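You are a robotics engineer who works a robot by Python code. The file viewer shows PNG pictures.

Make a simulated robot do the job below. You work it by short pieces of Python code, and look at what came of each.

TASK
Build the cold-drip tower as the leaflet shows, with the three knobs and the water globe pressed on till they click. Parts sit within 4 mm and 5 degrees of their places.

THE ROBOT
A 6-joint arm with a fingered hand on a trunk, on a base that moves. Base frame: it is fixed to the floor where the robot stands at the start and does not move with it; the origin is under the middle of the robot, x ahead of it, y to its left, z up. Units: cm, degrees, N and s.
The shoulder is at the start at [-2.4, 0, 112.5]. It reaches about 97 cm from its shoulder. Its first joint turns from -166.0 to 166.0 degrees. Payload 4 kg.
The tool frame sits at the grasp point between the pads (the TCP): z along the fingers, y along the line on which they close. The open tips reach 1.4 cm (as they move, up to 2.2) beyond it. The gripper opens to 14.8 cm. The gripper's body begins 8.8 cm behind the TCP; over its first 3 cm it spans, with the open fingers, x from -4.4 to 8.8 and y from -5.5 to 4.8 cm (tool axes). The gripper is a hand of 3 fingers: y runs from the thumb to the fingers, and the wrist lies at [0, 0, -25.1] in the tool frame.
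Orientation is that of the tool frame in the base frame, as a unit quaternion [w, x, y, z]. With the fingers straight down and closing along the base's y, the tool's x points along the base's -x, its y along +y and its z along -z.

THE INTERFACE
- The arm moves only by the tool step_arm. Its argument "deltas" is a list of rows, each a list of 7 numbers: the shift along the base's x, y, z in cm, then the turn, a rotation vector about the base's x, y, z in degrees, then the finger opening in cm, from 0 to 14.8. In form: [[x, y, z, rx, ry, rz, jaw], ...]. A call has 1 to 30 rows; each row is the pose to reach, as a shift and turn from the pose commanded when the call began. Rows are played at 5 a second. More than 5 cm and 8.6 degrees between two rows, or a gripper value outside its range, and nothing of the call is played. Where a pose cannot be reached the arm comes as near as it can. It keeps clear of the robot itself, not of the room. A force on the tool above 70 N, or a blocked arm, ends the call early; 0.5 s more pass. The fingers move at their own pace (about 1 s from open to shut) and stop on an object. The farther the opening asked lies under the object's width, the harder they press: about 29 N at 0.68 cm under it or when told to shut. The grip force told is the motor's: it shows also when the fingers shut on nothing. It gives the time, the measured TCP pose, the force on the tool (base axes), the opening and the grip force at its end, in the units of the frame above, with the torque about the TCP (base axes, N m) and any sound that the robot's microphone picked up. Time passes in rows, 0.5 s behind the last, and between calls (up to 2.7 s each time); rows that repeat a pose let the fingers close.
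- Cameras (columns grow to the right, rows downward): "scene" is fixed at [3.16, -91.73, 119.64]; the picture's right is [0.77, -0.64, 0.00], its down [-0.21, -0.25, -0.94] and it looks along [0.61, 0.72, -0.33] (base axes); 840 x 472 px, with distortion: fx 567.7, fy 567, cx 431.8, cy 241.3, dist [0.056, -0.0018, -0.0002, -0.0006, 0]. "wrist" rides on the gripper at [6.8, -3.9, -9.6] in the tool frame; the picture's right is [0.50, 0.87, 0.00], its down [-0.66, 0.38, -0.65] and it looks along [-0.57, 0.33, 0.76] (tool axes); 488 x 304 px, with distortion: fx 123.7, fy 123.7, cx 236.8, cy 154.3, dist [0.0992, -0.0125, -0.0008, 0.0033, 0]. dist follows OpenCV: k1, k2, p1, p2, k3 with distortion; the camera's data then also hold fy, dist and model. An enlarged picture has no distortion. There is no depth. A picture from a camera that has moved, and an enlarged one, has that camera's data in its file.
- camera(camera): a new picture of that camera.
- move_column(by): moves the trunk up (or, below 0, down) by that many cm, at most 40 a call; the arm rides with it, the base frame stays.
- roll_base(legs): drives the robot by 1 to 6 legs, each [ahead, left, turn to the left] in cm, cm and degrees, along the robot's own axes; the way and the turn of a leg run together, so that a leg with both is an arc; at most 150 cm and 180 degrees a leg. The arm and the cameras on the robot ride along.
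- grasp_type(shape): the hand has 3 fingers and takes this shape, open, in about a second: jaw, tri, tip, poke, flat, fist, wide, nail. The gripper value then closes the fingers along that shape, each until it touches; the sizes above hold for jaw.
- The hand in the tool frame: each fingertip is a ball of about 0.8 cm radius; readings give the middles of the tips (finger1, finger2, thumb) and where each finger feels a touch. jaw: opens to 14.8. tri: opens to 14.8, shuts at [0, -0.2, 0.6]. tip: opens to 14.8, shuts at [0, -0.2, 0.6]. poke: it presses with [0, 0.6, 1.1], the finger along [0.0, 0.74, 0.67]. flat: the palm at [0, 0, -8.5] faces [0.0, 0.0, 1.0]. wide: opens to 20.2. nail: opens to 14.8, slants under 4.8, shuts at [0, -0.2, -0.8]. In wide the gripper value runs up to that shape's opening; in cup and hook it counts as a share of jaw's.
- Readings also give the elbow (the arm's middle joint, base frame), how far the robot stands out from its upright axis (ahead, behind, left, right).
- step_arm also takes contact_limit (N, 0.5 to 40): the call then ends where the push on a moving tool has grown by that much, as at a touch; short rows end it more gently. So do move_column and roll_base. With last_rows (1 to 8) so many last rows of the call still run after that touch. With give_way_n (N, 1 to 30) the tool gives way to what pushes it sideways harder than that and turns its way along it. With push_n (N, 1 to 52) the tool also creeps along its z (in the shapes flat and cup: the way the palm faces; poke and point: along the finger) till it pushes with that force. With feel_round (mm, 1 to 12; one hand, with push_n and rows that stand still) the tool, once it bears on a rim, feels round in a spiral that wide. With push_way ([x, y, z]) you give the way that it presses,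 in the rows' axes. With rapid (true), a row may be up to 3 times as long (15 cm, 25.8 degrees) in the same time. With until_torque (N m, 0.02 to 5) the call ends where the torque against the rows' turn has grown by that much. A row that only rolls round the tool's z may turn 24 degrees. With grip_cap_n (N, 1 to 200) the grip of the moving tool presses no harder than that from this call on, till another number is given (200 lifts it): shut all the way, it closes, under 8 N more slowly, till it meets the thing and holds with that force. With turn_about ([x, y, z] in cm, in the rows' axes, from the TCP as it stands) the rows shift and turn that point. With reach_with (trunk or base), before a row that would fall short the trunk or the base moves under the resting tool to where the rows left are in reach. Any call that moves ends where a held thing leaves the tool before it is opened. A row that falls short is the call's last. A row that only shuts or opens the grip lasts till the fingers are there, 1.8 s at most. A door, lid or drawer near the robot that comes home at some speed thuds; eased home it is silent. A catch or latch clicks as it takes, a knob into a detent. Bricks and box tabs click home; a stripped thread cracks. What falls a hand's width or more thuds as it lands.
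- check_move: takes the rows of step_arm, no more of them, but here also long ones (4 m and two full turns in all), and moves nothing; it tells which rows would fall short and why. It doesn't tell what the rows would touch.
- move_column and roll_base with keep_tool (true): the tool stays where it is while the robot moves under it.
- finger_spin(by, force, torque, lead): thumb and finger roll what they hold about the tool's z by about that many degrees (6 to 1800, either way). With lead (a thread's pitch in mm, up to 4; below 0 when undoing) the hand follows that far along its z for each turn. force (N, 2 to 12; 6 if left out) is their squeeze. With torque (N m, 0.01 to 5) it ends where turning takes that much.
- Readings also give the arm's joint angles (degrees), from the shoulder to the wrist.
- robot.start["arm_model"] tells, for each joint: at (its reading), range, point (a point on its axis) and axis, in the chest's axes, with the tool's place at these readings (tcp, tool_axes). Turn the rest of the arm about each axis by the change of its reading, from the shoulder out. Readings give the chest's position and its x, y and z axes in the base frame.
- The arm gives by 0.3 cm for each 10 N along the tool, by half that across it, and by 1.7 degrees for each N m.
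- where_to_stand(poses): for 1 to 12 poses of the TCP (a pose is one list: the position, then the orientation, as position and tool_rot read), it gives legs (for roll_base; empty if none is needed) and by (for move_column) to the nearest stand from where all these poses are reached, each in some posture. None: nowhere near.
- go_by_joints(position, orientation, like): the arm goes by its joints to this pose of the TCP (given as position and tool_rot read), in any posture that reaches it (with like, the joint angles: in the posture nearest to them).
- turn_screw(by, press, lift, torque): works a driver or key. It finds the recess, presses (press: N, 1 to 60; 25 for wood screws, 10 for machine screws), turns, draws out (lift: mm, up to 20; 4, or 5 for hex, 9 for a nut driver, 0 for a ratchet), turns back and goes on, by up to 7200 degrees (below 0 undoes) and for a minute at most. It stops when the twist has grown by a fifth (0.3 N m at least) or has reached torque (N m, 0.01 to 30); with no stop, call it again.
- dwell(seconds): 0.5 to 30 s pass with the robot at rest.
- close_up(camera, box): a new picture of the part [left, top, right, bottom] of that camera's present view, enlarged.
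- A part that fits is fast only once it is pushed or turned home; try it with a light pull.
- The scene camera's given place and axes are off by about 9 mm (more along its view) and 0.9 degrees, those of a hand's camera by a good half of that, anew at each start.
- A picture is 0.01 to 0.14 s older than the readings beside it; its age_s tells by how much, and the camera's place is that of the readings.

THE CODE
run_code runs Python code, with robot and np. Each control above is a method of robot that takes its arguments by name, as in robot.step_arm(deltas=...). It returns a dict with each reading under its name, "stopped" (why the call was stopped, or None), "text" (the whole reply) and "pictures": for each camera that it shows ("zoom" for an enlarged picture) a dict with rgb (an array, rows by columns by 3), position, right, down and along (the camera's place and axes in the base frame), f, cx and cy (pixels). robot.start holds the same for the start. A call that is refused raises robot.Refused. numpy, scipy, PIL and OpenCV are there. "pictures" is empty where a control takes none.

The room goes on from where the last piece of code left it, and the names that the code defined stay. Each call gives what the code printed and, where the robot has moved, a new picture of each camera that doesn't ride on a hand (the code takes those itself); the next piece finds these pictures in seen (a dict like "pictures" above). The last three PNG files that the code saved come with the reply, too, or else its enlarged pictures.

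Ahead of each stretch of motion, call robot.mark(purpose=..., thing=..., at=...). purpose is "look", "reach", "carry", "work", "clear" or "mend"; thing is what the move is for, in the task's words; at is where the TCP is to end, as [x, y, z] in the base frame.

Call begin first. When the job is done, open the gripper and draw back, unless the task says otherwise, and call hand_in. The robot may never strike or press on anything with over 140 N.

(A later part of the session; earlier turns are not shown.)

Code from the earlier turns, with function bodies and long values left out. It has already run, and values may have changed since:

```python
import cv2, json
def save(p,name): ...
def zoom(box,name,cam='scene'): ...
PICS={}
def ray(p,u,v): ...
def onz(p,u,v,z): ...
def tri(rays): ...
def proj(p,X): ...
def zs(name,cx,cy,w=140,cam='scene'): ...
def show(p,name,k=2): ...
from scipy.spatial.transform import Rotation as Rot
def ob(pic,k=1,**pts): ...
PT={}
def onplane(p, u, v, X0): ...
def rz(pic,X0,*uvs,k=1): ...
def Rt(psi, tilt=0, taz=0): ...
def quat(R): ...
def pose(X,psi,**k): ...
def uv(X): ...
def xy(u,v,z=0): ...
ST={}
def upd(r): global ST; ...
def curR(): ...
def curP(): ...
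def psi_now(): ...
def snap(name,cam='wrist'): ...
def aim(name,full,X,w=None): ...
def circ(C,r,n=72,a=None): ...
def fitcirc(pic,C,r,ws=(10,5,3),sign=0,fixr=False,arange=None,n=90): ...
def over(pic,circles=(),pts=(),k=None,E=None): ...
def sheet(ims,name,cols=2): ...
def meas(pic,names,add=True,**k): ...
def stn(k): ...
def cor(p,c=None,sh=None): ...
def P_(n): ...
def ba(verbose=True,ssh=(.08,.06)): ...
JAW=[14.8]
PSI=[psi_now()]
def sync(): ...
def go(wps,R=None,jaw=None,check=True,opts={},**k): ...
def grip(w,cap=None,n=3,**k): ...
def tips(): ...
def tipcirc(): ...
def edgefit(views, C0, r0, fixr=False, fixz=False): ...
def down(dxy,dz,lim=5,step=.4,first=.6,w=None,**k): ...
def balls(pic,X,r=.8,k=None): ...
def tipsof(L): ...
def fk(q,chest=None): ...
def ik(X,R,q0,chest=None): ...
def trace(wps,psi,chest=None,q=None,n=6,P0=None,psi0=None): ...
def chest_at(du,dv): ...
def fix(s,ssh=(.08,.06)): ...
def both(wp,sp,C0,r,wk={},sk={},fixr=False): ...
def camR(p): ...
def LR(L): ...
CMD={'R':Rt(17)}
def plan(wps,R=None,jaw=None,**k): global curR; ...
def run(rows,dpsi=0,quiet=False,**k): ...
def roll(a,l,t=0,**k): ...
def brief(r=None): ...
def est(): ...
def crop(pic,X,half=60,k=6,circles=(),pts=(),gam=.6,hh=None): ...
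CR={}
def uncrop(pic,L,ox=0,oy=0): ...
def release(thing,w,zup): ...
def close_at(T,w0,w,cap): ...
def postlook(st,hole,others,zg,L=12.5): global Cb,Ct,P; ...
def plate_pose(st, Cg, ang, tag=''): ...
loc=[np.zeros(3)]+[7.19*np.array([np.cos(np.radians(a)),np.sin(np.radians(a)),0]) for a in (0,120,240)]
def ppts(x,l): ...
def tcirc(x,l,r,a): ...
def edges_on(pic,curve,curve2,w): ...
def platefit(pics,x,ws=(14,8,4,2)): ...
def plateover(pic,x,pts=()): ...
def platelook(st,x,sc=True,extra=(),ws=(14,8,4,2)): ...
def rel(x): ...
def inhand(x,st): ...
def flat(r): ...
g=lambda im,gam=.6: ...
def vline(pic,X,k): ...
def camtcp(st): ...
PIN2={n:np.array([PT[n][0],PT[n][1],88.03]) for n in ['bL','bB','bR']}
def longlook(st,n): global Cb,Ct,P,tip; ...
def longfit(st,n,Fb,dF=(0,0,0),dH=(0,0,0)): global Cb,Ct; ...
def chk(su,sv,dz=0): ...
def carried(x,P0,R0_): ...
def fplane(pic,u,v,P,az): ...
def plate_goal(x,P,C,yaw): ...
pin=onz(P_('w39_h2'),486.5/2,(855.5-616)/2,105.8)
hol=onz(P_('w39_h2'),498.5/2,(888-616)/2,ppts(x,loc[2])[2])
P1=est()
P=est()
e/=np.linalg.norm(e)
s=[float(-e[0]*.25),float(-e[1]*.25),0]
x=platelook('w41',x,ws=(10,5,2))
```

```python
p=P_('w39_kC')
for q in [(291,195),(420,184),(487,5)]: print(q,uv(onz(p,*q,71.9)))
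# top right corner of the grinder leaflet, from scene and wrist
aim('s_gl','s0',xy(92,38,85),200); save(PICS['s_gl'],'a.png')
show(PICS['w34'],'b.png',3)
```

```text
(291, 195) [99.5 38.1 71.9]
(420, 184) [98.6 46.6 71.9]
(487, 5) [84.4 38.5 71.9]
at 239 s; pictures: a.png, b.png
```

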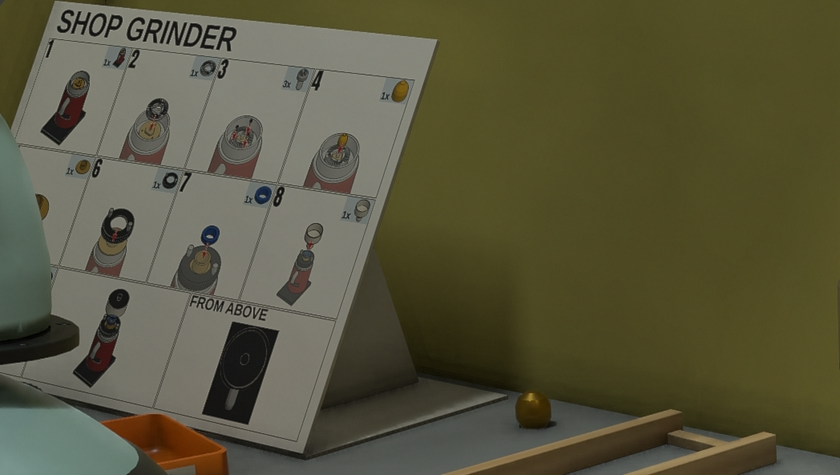

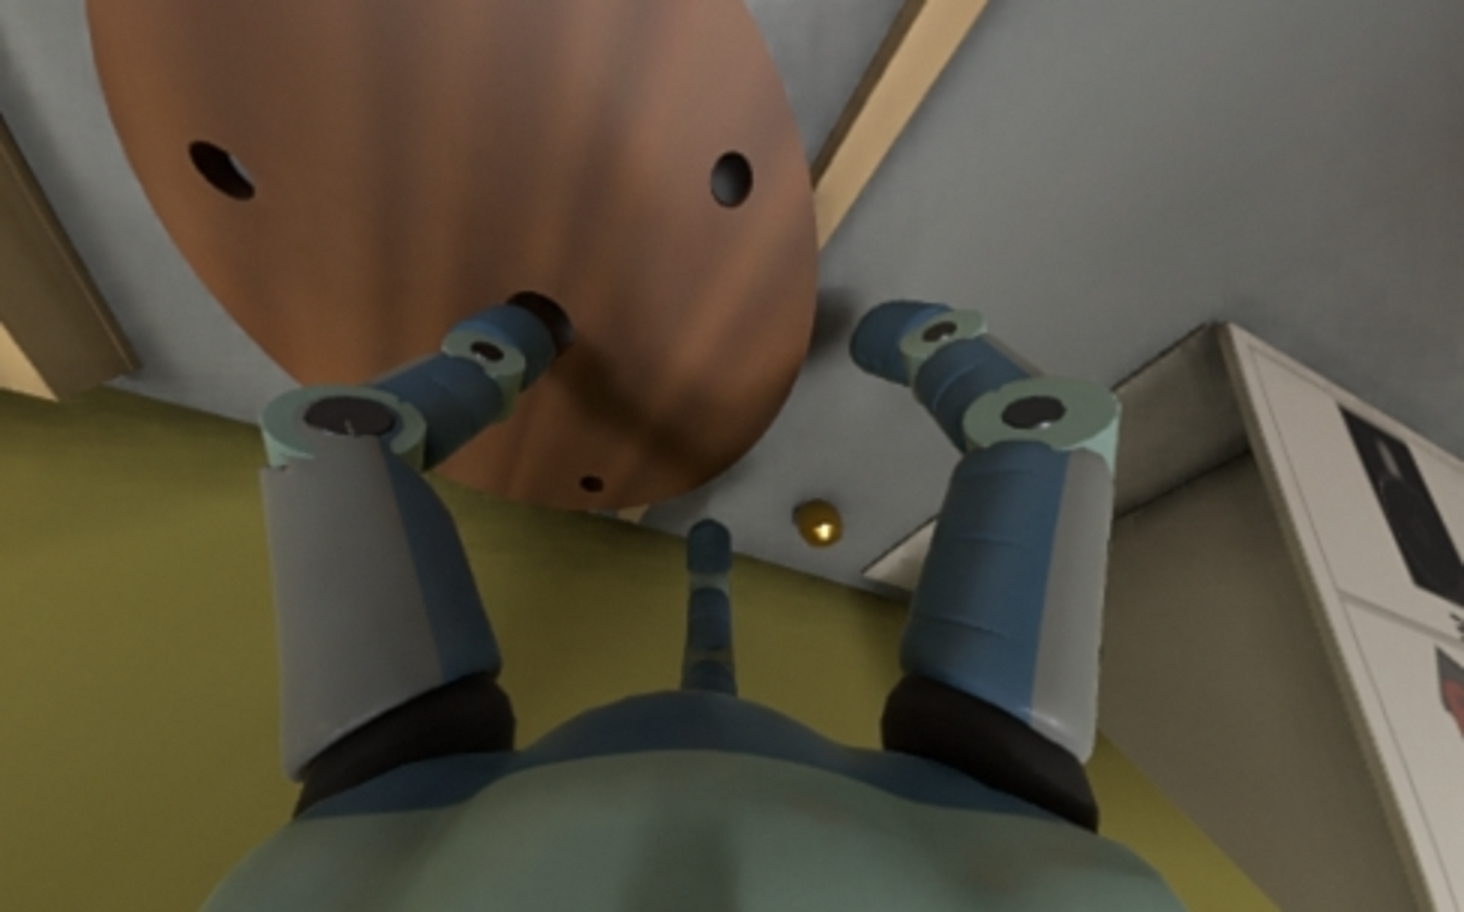

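```python
p=P_('s_gl'); X=onplane(p,400,91,xy(93,40,94)); 
a=aim('s_tmp','s0',X,30); A=a['rgb'] if a else PICS['s_tmp']['rgb']
A=PICS['s_tmp']['rgb'].copy()
r=robot.close_up(camera='scene',box=[725,272,765,295]); Bk=r['pictures']['zoom']['rgb']
ims=[A,Bk]
for k in ['w22','w20']:
    for n in ['knobB','yellow']:
        ims.append(crop(k,PT[n]-[0,0,1],20,10))
sheet(ims,'a.png')
print([k for k in PICS if 'knob' in k or 'yel' in k])
```

```text
['s_knobs', 's_knobA', 'w0_knobA', 'w1_knobB', 'w2_knobB', 'w19_knobA', 'w21_knobA', 'w22_knobB', 'w30_knobA', 's_knobC']
at 239 s; pictures: a.png
```

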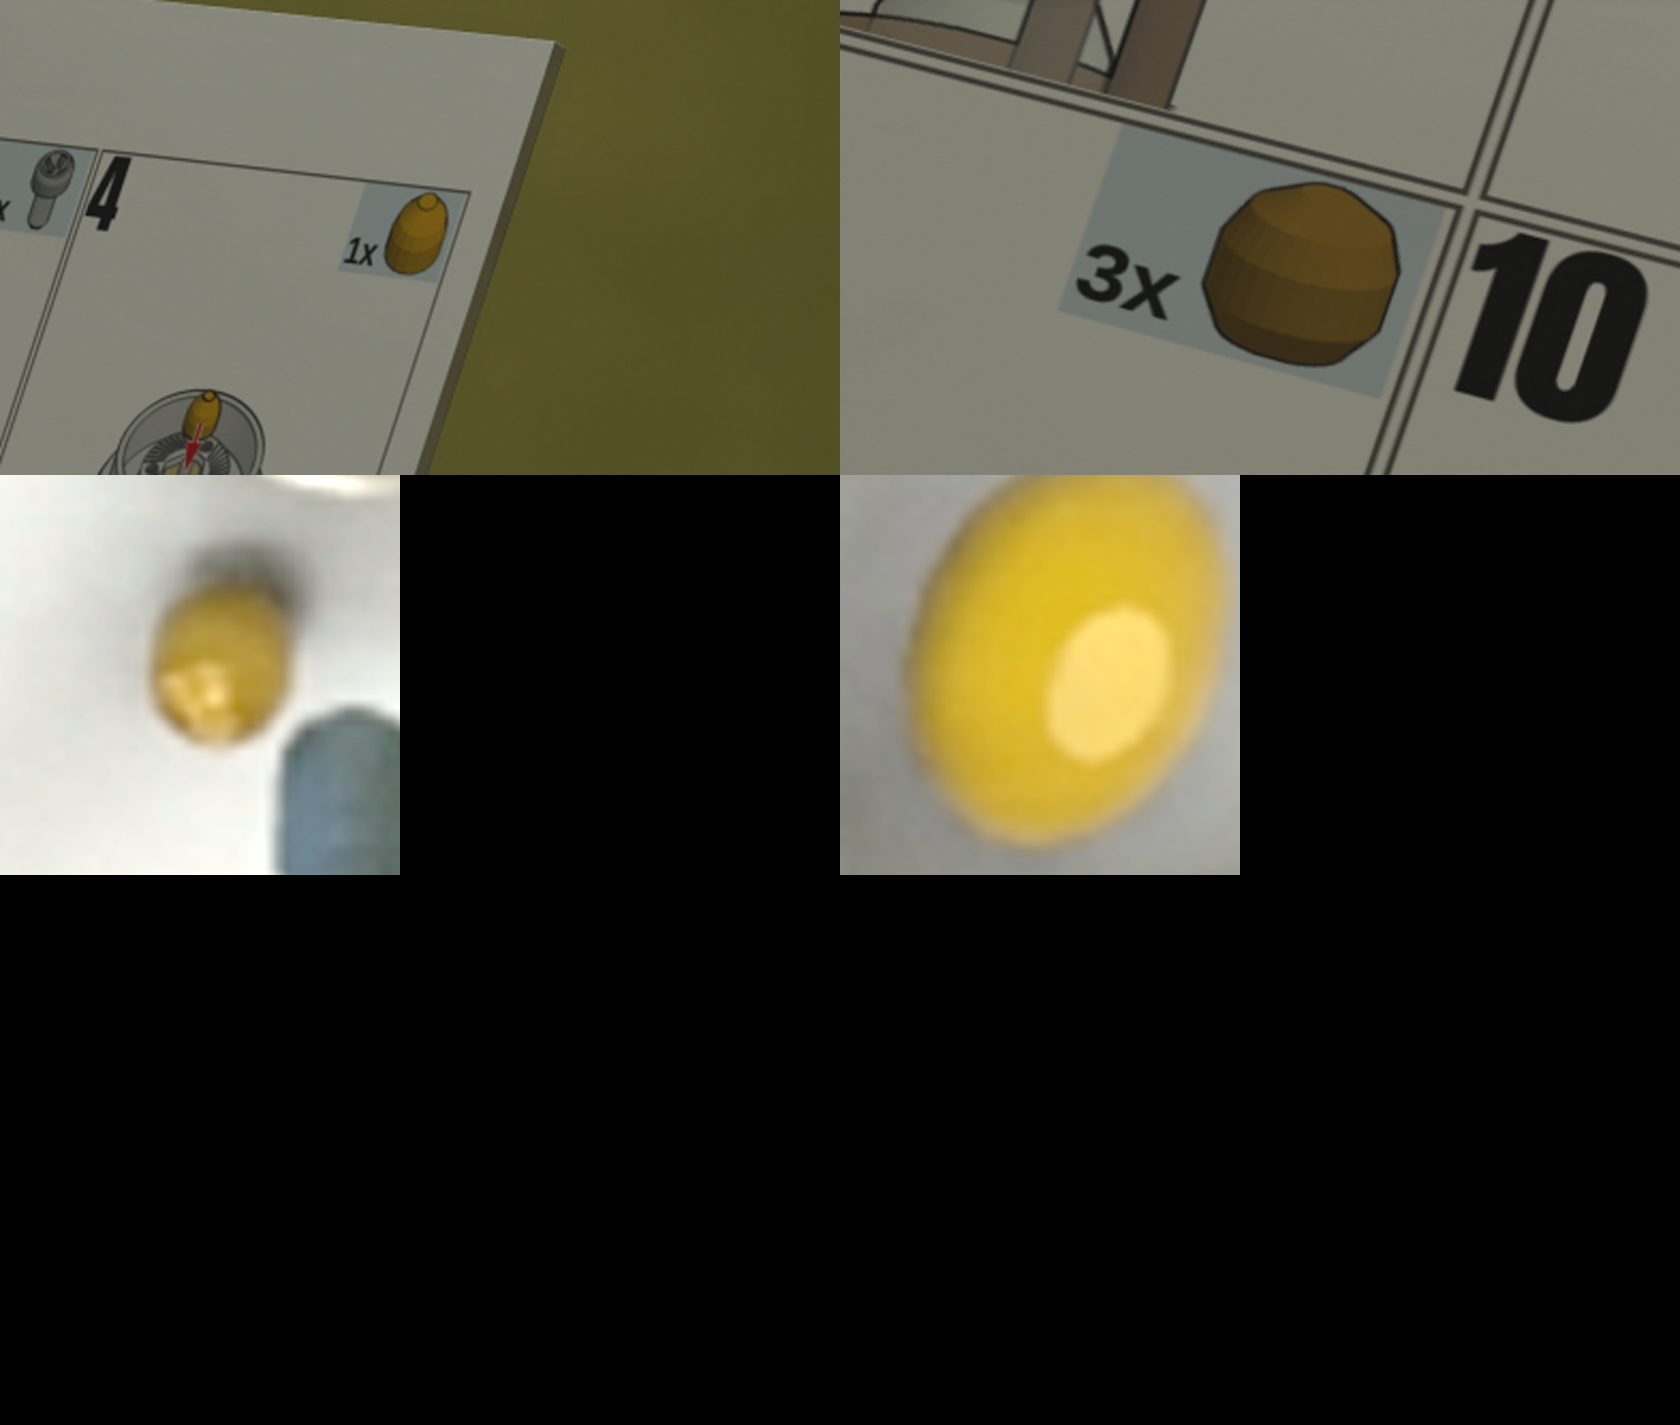

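```python
P=est(); go([P+e*.2+[0,0,1.5],P+e*.2+[0,0,4.5]],(PSI[0],CMD['R']),P0=P,vmax=2.2,acc=.8,vend=1.5,blend=1)
x=platelook('w42',x,ws=(10,5,2)); XT=x.copy()
K=PT['knobC']; T=np.array([K[0],K[1],77.3])
robot.mark(purpose='reach',thing='knob',at=[float(K[0]),float(K[1]),73.7])
P=est()
go([xy(76,-8,110),xy(93,27,92),[T[0],T[1],84],T],47,jaw=4.2,P0=P,rot_span=(0,.7),jaw_span=(0,.6),blend=8)
print(ST['fingertips'],ST['stands out'],ST['joint angles'])
def knoblook(st,K,sc=True):
    snap(st); aim(st+'_k',st,K-[0,0,1],82)
    cs=[(K,.4),(K-[0,0,.43],1.02),(K-[0,0,1.08],1.25),(K-[0,0,1.93],1.25),(K-[0,0,2.58],.85)]
    ims=[crop(st+'_k',K-[0,0,1],110,3,cs)]
    if sc: aim('s_k','s0',K-[0,0,1],70); ims.append(crop('s_k',K-[0,0,1.2],110,3,cs))
    sheet(ims,'y1.png')
knoblook('w43',K); print(est(),camtcp('w43'))
```

```text
t 240.5 P [74.75, -12.18, 109.15] psi -13.4 zax [-0.003 -0.01 ] F [-0.4, -0.2, 0.3] M [0.03, -0.03, 0.0] w 10.43 gf 0.0 stopped None
plate [73.23, -18.3, 104.52, 16.69, -0.06, 0.08] inl 354 of 450 med 0.39
t 246.0 P [81.61, 57.01, 77.24] psi 47.0 zax [-0.003  0.003] F [-0.2, -0.9, -0.1] M [0.01, -0.03, -0.02] w 4.12 gf 0.1 stopped None
[[2.44, 1.34, 0.69], [-2.38, 1.43, 0.56], [-0.02, -2.93, 0.5]] [66.4, 27.8, 34.9, 26.0] [-24.0, 72.1, 0.0, 40.2, -3.3, 60.7, -94.8]
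[81.60123799 56.9798914  77.28874915] [81.56550634 56.90555592 77.29612389]
at 246 s; pictures: scene, y1.png
```

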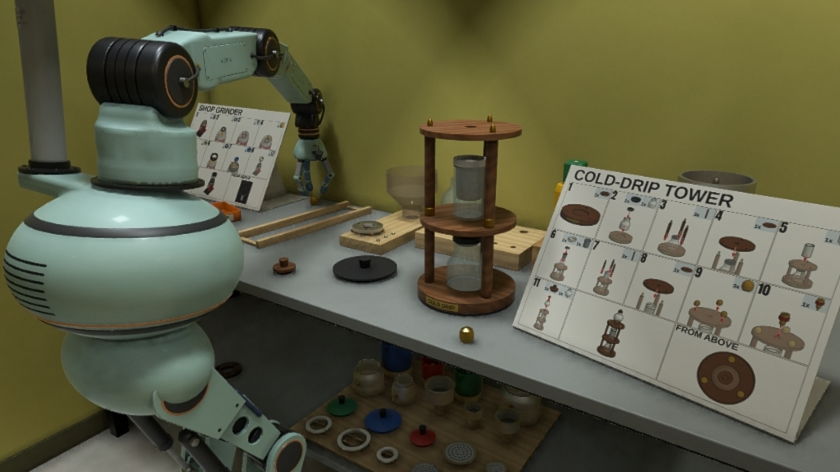

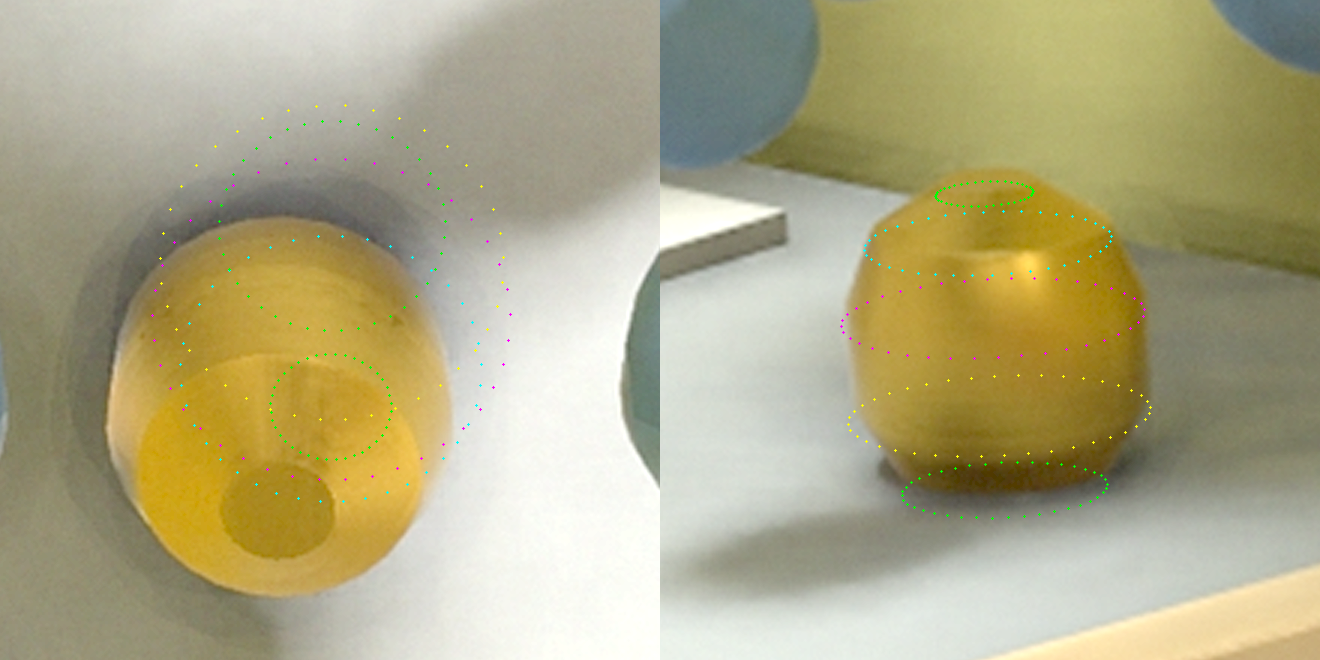

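```python
def knobfit(st,K,sc=True,ws=(8,4,2)):
    f=fitcirc(st+'_k',K,.39,ws=ws[1:],fixr=True); g=fitcirc(st+'_k',K-[0,0,.43],1.02,ws=ws,fixr=True)
    print('top',f['C'].round(2),round(f['inl'],2),'ring',g['C'].round(2),round(g['inl'],2))
    K=np.array([*(f['C'][:2]+g['C'][:2])/2,K[2]])
    cs=[(K,.4),(K-[0,0,.43],1.02),(K-[0,0,1.08],1.25),(K-[0,0,1.93],1.25),(K-[0,0,2.58],.85)]
    ims=[crop(st+'_k',K-[0,0,1],110,3,cs)]
    if sc: ims.append(crop('s_k',K-[0,0,1.2],110,3,cs))
    sheet(ims,'y1.png'); return K
M=CR['w43_k']; u,v=(277-M[0,2])/3,(511-M[1,2])/3
K=onz(P_('w43_k'),u,v,74.36); print(K); K=knobfit('w43',K); print(K,uv(K))
```

```text
[82.1434724  57.63167788 74.36      ]
top [82.14 57.64 74.36] 0.94 ring [82.16 57.67 73.93] 0.5
[82.14780341 57.6547122  74.36      ] [95.4 31.1 74.4]
at 246 s; pictures: y1.png
```

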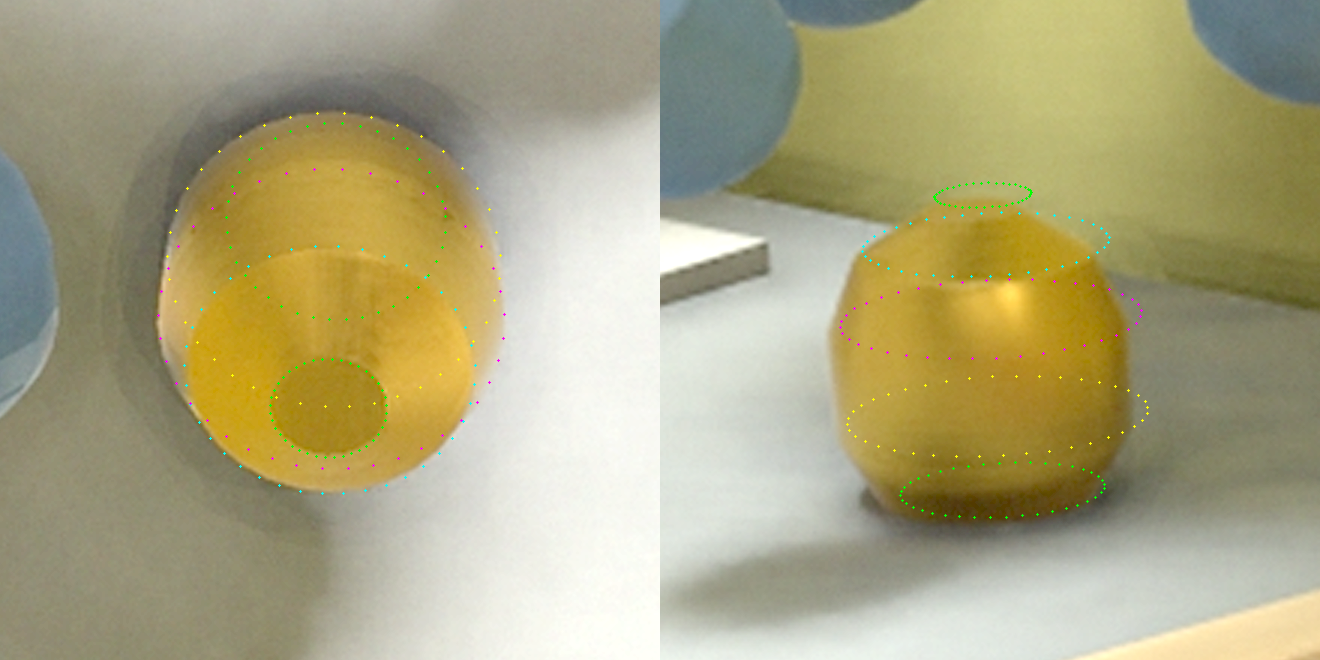

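```python
P=est(); d=K-camtcp('w43'); T=np.array([P[0]+d[0]-.03,P[1]+d[1]+.02,73.75]); RK=(47,Rt(47,2,17))
go([[T[0],T[1],76.0],T],RK,P0=P,vmax=1.2,acc=.6,vend=.3,blend=1,rot_span=(0,.5),opts=dict(contact_limit=5))
print(ST['stands out'],tips(),ST.get('touch'))
knoblook('w44',K); K2=knobfit('w44',K); print(K2,est(),camtcp('w44'))
```

```text
t 248.1 P [82.11, 57.65, 73.85] psi 47.3 zax [0.031 0.014] F [-0.4, -0.4, 0.5] M [0.03, 0.0, 0.02] w 4.12 gf 0.1 stopped None
[66.3, 27.8, 35.5, 26.0] [[79.49322749 56.7762819  73.0661516 ]
 [82.69039122 60.37597913 73.34494176]
 [84.29128461 55.68366281 73.39085354]] None
top [82.14 57.71 74.36] 0.22 ring [82.05 57.54 73.93] 0.36
[82.09443975 57.62423045 74.36      ] [82.08167358 57.62436411 73.76212763] [81.99766004 57.57691231 73.6571509 ]
at 248 s; pictures: scene, y1.png
```

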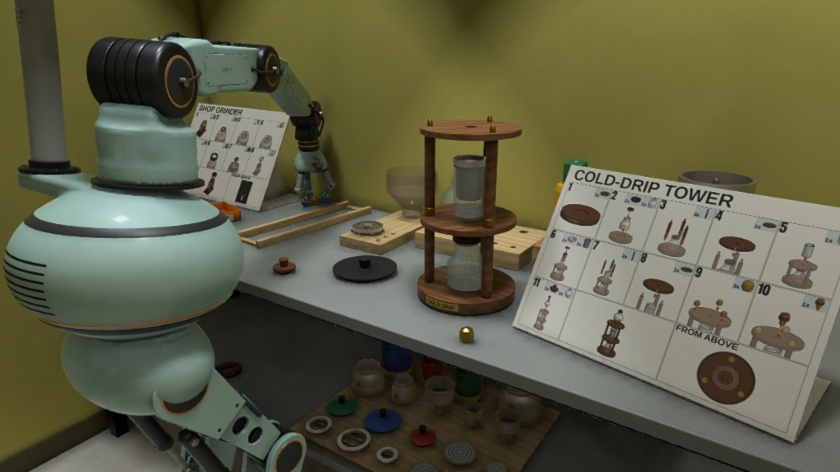

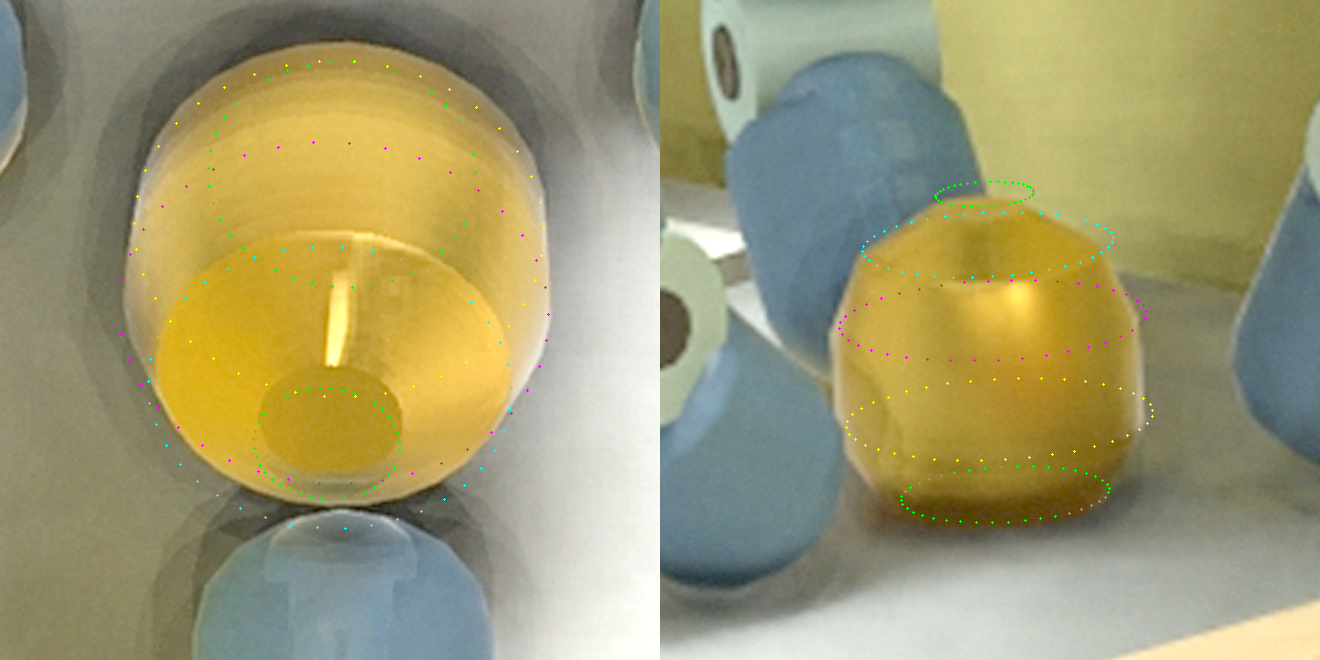

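```python
close_at([82.11,57.58,73.68],3.5,1.2,22)
def knobin(st,K,sc=True):
    knoblook(st,K,sc); f=fitcirc(st+'_k',K,.38,ws=(12,6,3),fixr=True); K=f['C']; K=knobfit(st,K,sc); print('knob-tcp',(K-camtcp(st)).round(2)); return K
K=knobin('w45',np.array([82.08,57.5,74.3]))
```

```text
trim [ 0.03 -0.04 -0.08]
t 249.7 P [82.15, 57.57, 73.77] psi 47.3 zax [0.031 0.014] F [-0.9, 0.8, -0.1] M [-0.03, 0.02, 0.01] w 2.87 gf 21.5 stopped None
   mean force : [0.14, -0.07, -0.07]
   touch : [[1.0, 0.58, 0.36], [-0.88, 0.39, 0.29], [-0.04, -1.42, 0.32]]
[[1.27, 0.73, 0.29], [-1.16, 0.74, 0.29], [-0.03, -1.9, 0.44]] (array([ 0.05, -0.3 ]), 1.6, array([0.29, 0.29, 0.44])) [82.13 57.63 73.72]
top [82.38 57.67 74.3 ] 0.47 ring [82.38 57.69 73.87] 0.64
knob-tcp [0.32 0.05 0.63]
at 250 s; pictures: scene, y1.png
```

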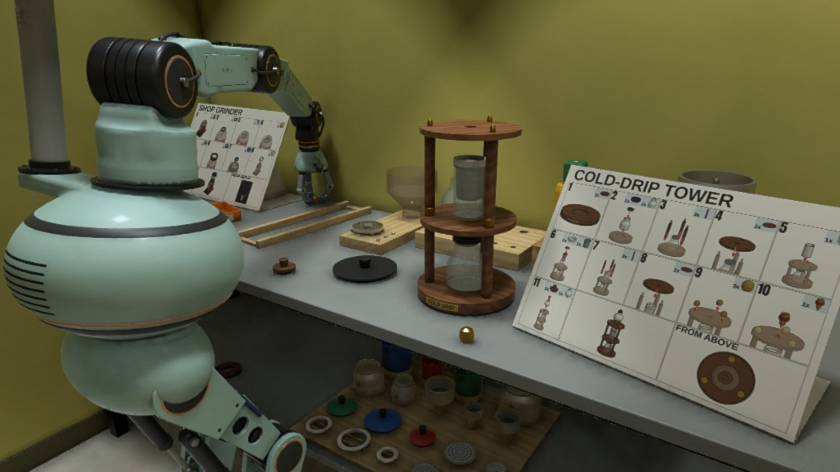

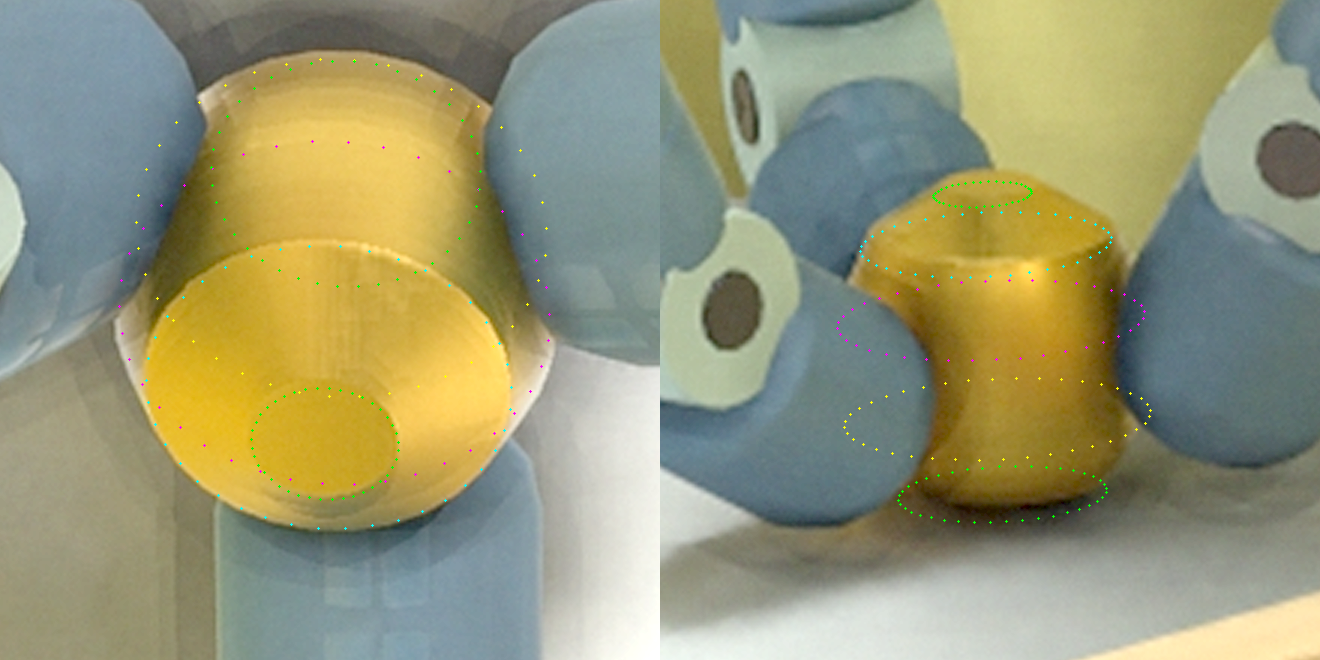

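```python
PIN3={n:ppts(np.array([73.26,-18.29,104.53,16.8,0,0]),loc[i]) for i,n in ((1,'bB'),(2,'bL'),(3,'bR'))}
def knobto(n,K,st,psi,wps,zk=.75,**k):
    P=est(); dpsi=psi-PSI[0]; Rz=Rot.from_euler('z',dpsi,degrees=True); off=Rz.apply(K-camtcp(st)); H=PIN3[n]
    T=np.array([H[0],H[1],105.8+zk+2.58])-off
    robot.mark(purpose='carry',thing='knob',at=[float(T[0]),float(T[1]),float(T[2]-zk-1.27)])
    go(wps+[T+[0,0,3],T],(psi,Rz*CMD['R']),P0=P,**k); return off
def pinlook(st,n,off):
    H=PIN3[n]; snap(st); K=camtcp(st)+off; aim(st+'_k',st,K-[0,0,2],82); aim('s_k','s0',K-[0,0,2.3],70)
    f=fitcirc(st+'_k',K,.38,ws=(12,6,3),fixr=True); K=f['C']; pinshow(st,K,H); return K
def pinshow(st,K,H):
    cs=[(K,.38),(K-[0,0,.43],1.02),(K-[0,0,1.93],1.24),(K-[0,0,2.58],.85),(H,.55),(H+[0,0,1.27],.19)]
    sheet([crop(st+'_k',K-[0,0,2],130,3,cs),crop('s_k',K-[0,0,2.3],200,2,cs,hh=200)],'y1.png')
P=est(); off=knobto('bB',K,'w45',-73,[P+[0,0,5],xy(90,22,96),xy(75,-22,112)],blend=7,rot_span=(.2,.95))
K=pinlook('w46','bB',off); print(K,PIN3['bB'],est(),camtcp('w46'))
```

```text
Traceback (most recent call last):
  File "code129", line 13, in <module>
    P=est(); off=knobto('bB',K,'w45',-73,[P+[0,0,5],xy(90,22,96),xy(75,-22,112)],blend=7,rot_span=(.2,.95))
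                 ~~~~~~^^^^^^^^^^^^^^^^^^^^^^^^^^^^^^^^^^^^^^^^^^^^^^^^^^^^^^^^^^^^^^^^^^^^^^^^^^^^^^^^^^^^
  File "code129", line 6, in knobto
    go(wps+[T+[0,0,3],T],(psi,Rz*CMD['R']),P0=P,**k); return off
    ~~^^^^^^^^^^^^^^^^^^^^^^^^^^^^^^^^^^^^^^^^^^^^^^
  File "code21", line 43, in go
    c=robot.check_move(deltas=rows)
Refused: the rows must be a list of 1 to 30 entries
at 250 s; pictures: none, as the robot has not moved
```

```python
P=est(); off=knobto('bB',K,'w45',-73,[P+[0,0,5],xy(90,22,96),xy(75,-22,112)],blend=7,rot_span=(.13,1),vmax=4.4)
K=pinlook('w46','bB',off); print(K,PIN3['bB'],est(),camtcp('w46'))
```

```text
t 256.1 P [80.22, -15.93, 108.23] psi -72.9 zax [-0.002 -0.033] F [-0.3, 0.3, 0.0] M [0.01, -0.01, 0.01] w 2.97 gf 22.3 stopped None
   touch : [[0.97, 0.43, 0.26], [-0.97, 0.3, 0.21], [-0.04, -1.45, 0.31]]
[ 80.04799515 -16.1200649  108.80674898] [ 80.14312719 -16.21186138 104.53      ] [ 80.24892641 -15.90065015 108.26316179] [ 80.2412929  -15.82384749 108.17389988]
at 256 s; pictures: scene, y1.png
```

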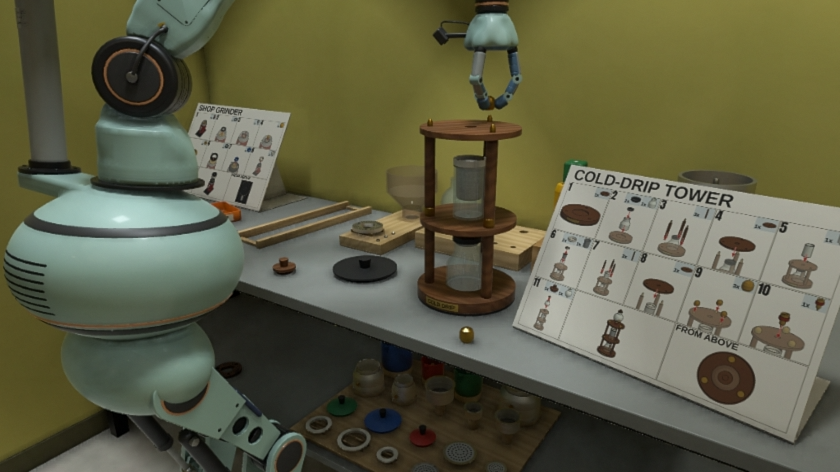

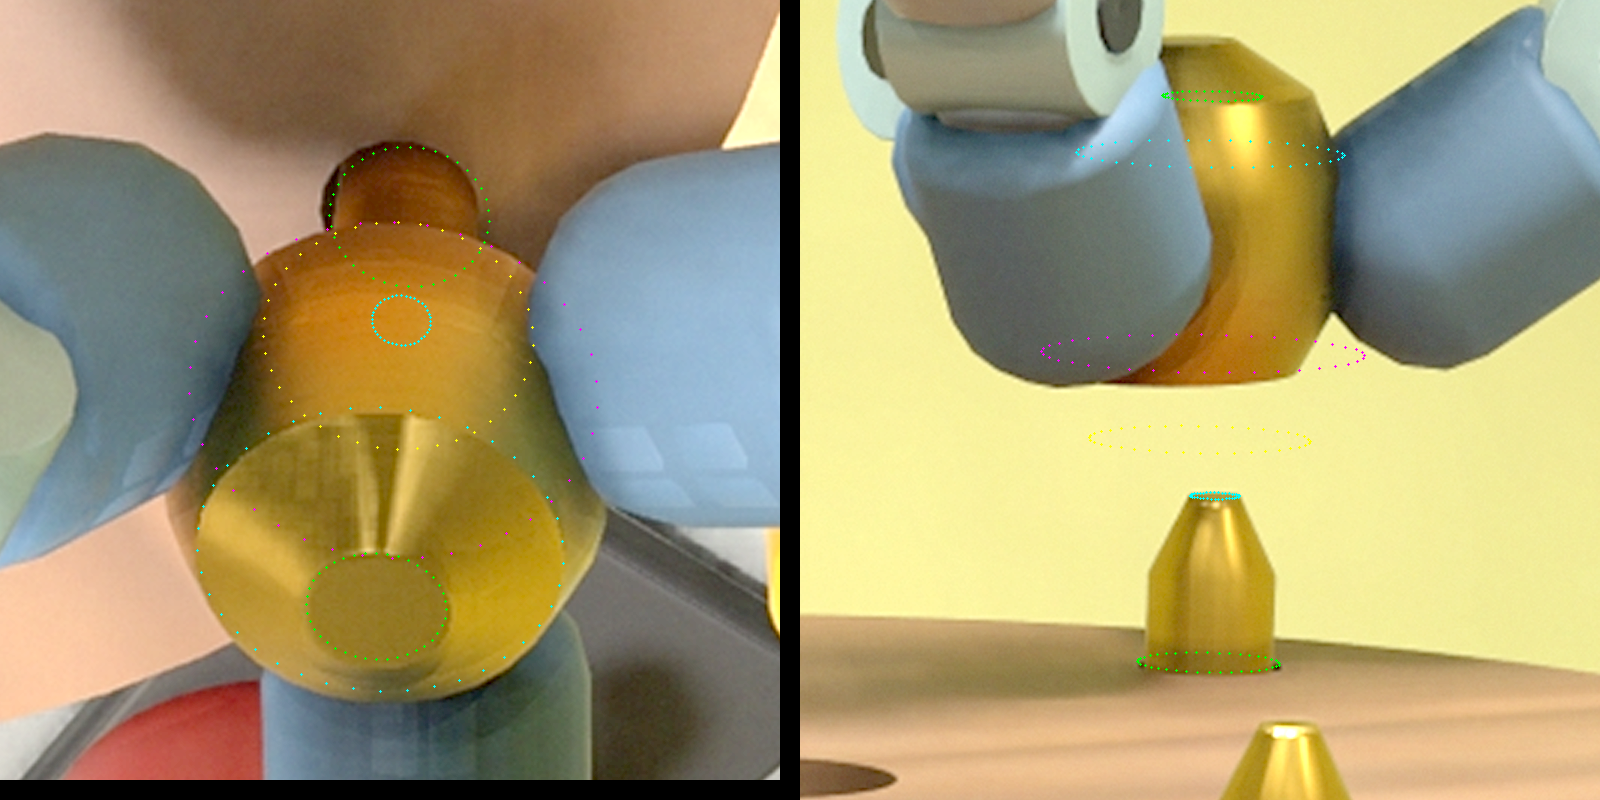

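```python
def reheight(st,K,z):
    p=P_(st+'_k'); K=onz(p,*proj(p,K)[0],z); return fitcirc(st+'_k',K,.36,ws=(4,2),fixr=True)['C']
def pinfit(st,n,K):
    H=PIN3[n]; caz=psi_now()+210
    h=fitcirc(st+'_k',H,.55,ws=(5,3,2),sign=1,arange=(caz-80,caz+80),fixr=True); lo=fitcirc(st+'_k',K-[0,0,1.93],1.24,ws=(6,3,2),arange=(caz-40,caz+40),fixr=True)
    print('K',K.round(2),'low ring',lo['C'].round(2),round(lo['inl'],2),'hole',h['C'].round(2),round(h['inl'],2)); pinshow(st,K,h['C']); return h['C'],lo['C']
K=reheight('w46',K,109.24); Hh,lo=pinfit('w46','bB',K)
```

```text
K [ 79.8  -15.84 109.24] low ring [ 79.89 -15.92 107.31] 0.92 hole [ 80.07 -16.23 104.53] 1.0
at 256 s; pictures: y1.png
```

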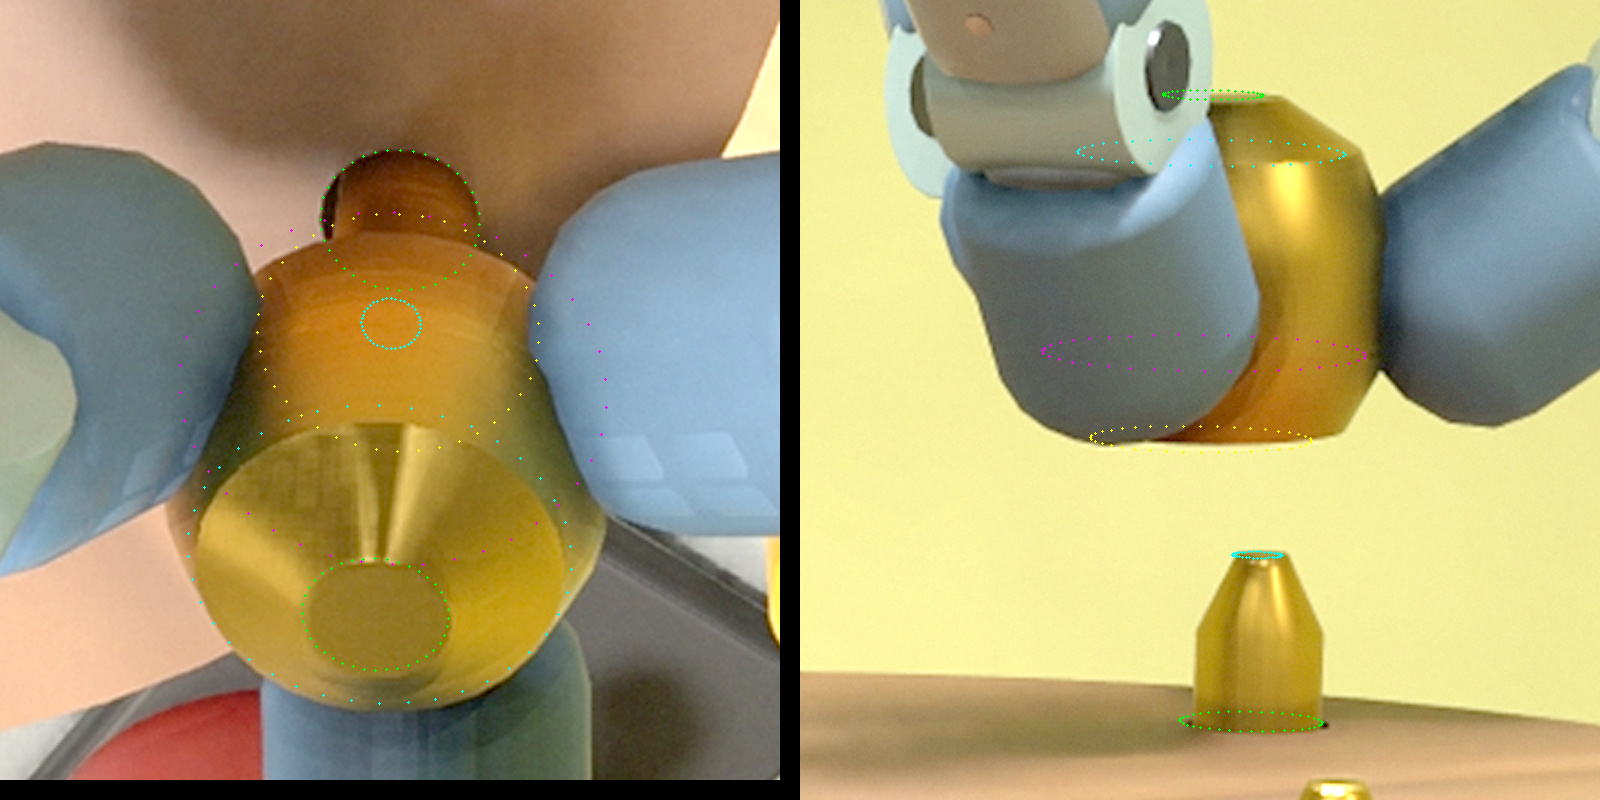

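```python
P=est(); r=down([.18,-.28],2.3,lim=4,first=.5,step=.3); P1=est(); print(P1-P); print(r['text'][-300:])
def sidelook(n,name='y1.png'):
    H=PIN3[n]; aim('s_k','s0',H+[0,0,1],70); sheet([crop('s_k',H+[0,0,1.2],200,2,[(H,.85)],hh=150)],name)
sidelook('bB')
```

```text
t 258.2 P [80.37, -16.02, 106.13] psi -72.9 zax [ 0.001 -0.033] F [0.2, 0.1, 1.8] M [-0.01, 0.03, 0.02] w 2.98 gf 21.9 stopped None
   touch : [[0.94, 0.36, 0.34], [-0.96, 0.28, 0.35], [0.03, -1.49, 0.27]]
[ 0.23217551 -0.06196881 -2.08759446]
a turn about the tool's z of: [220.0, -120.0]
trunk travel left (down, up): [-27.5, 4.2]
robot x, y, heading: [31.82, 11.78, 16.8]
stands out: [44.3, 27.8, 34.2, 46.5]
chest position: [26.49, 10.31, 112.96]
chest axes: [[0.9481, 0.2892, -0.1321], [-0.2918, 0.9565, -0.0001], [0.1263, 0.0386, 0.9912]]
at 258 s; pictures: scene, y1.png
```

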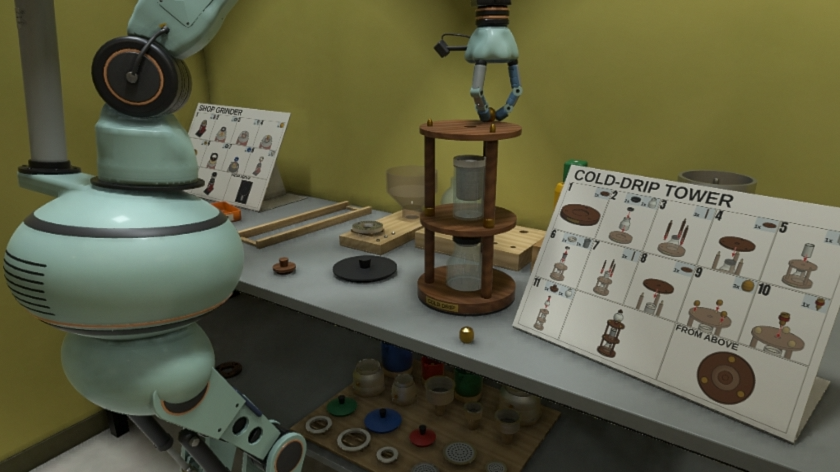

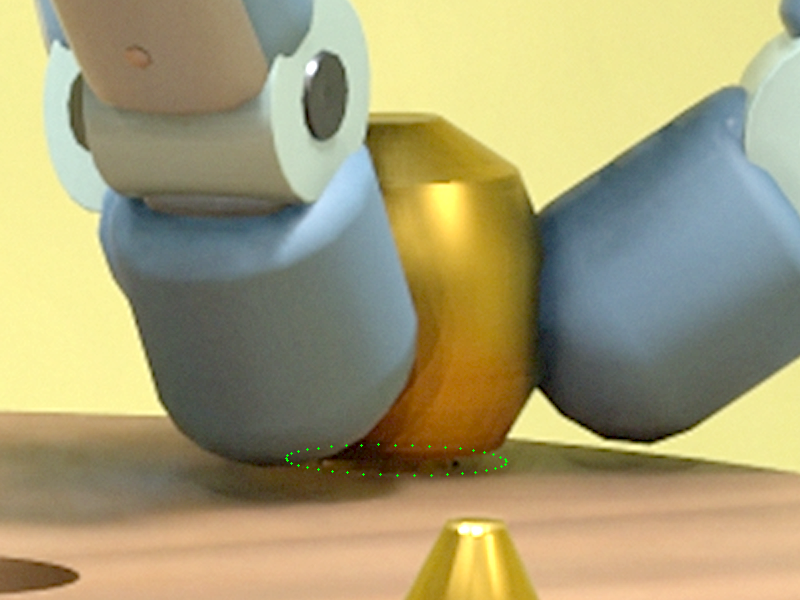

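```python
def sounds(r): 
    return [l for l in r['text'].split('\n') if any(w in l.lower() for w in ('click','sound','heard','thud','snap','crack'))]
P=est(); robot.mark(purpose='work',thing='knob',at=[float(P[0]),float(P[1]),float(P[2]-.2)])
r=down([0,0],1.0,lim=18,first=.2,step=.13); print(est()-P,sounds(r),r['text'])
sidelook('bB')
```

```text
t 260.2 P [80.39, -16.06, 105.93] psi -73.0 zax [-0.    -0.037] F [0.7, -1.3, 17.1] M [-0.02, 0.11, -0.01] w 3.05 gf 21.8 stopped None
   touch : [[1.01, 0.43, 0.31], [-0.96, 0.26, 0.22], [-0.07, -1.49, 0.27]]
   heard : snap
[-0.06429378 -0.09897565 -0.24797835] ['heard: snap'] t: 260.2
position: [80.39, -16.06, 105.93]
tool_rot: [0.011, 0.595, 0.804, -0.015]
contact_force: [0.7, -1.3, 17.1]
moment: [-0.02, 0.11, -0.01]
grip_width: 3.05
grasp_force: 21.8
shape: wide
fingertips: [[1.34, 0.57, 0.29], [-1.3, 0.73, 0.23], [-0.03, -1.89, 0.26]]
touch: [[1.01, 0.43, 0.31], [-0.96, 0.26, 0.22], [-0.07, -1.49, 0.27]]
joint angles: [46.3, 29.2, 0.0, 79.1, 4.1, 65.6, -47.8]
elbow: [51.88, 1.62, 141.34]
joints allow a turn about the tool's z of: [220.0, -120.0]
trunk travel left (down, up): [-27.5, 4.2]
robot x, y, heading: [31.82, 11.78, 16.8]
stands out: [44.3, 27.8, 34.3, 46.5]
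chest position: [26.44, 10.36, 112.92]
chest axes: [[0.9482, 0.2891, -0.1315], [-0.2917, 0.9565, -0.0007], [0.1256, 0.039, 0.9913]]
heard: snap
at 260 s; pictures: scene, y1.png
```

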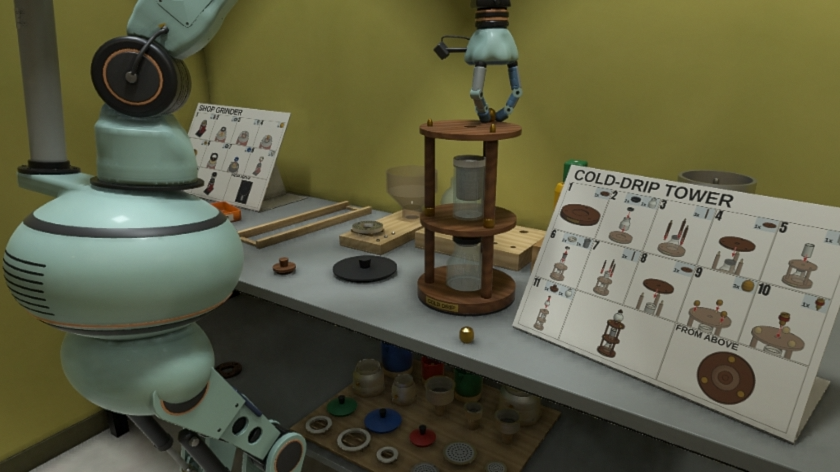

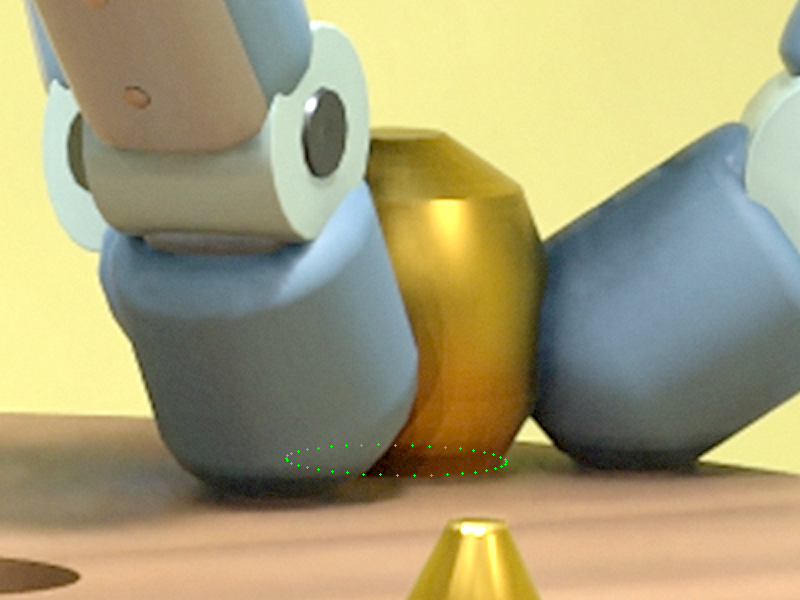

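```python
w=JAW[0]; r=run([[0,0,z,0,0,0,w] for z in (.3,.6,.8,.92,.92,.92)]); print(est(),sounds(r))
aim('s_k','s0',PIN3['bB']+[0,0,1],70); aim('s_t1','s0',PIN2['bB']+[0,0,1],70)
sheet([crop('s_k',PIN3['bB']+[0,0,1.2],200,2,[(PIN3['bB'],.85)],hh=150),crop('s_t1',PIN2['bB']+[0,0,1],200,2,[(PIN2['bB'],1)],hh=150)],'y1.png')
```

```text
t 261.5 P [80.36, -16.07, 106.05] psi -72.9 zax [-0.001 -0.032] F [-0.1, 0.3, 1.0] M [0.0, 0.0, -0.01] w 3.03 gf 21.7 stopped None
   mean force : [-0.07, -0.17, 0.01]
   touch : [[1.04, 0.38, 0.28], [-0.87, 0.24, 0.18], [0.03, -1.54, 0.3]]
[ 80.39298283 -16.0143586  106.02606845] []
at 262 s; pictures: scene, y1.png
```

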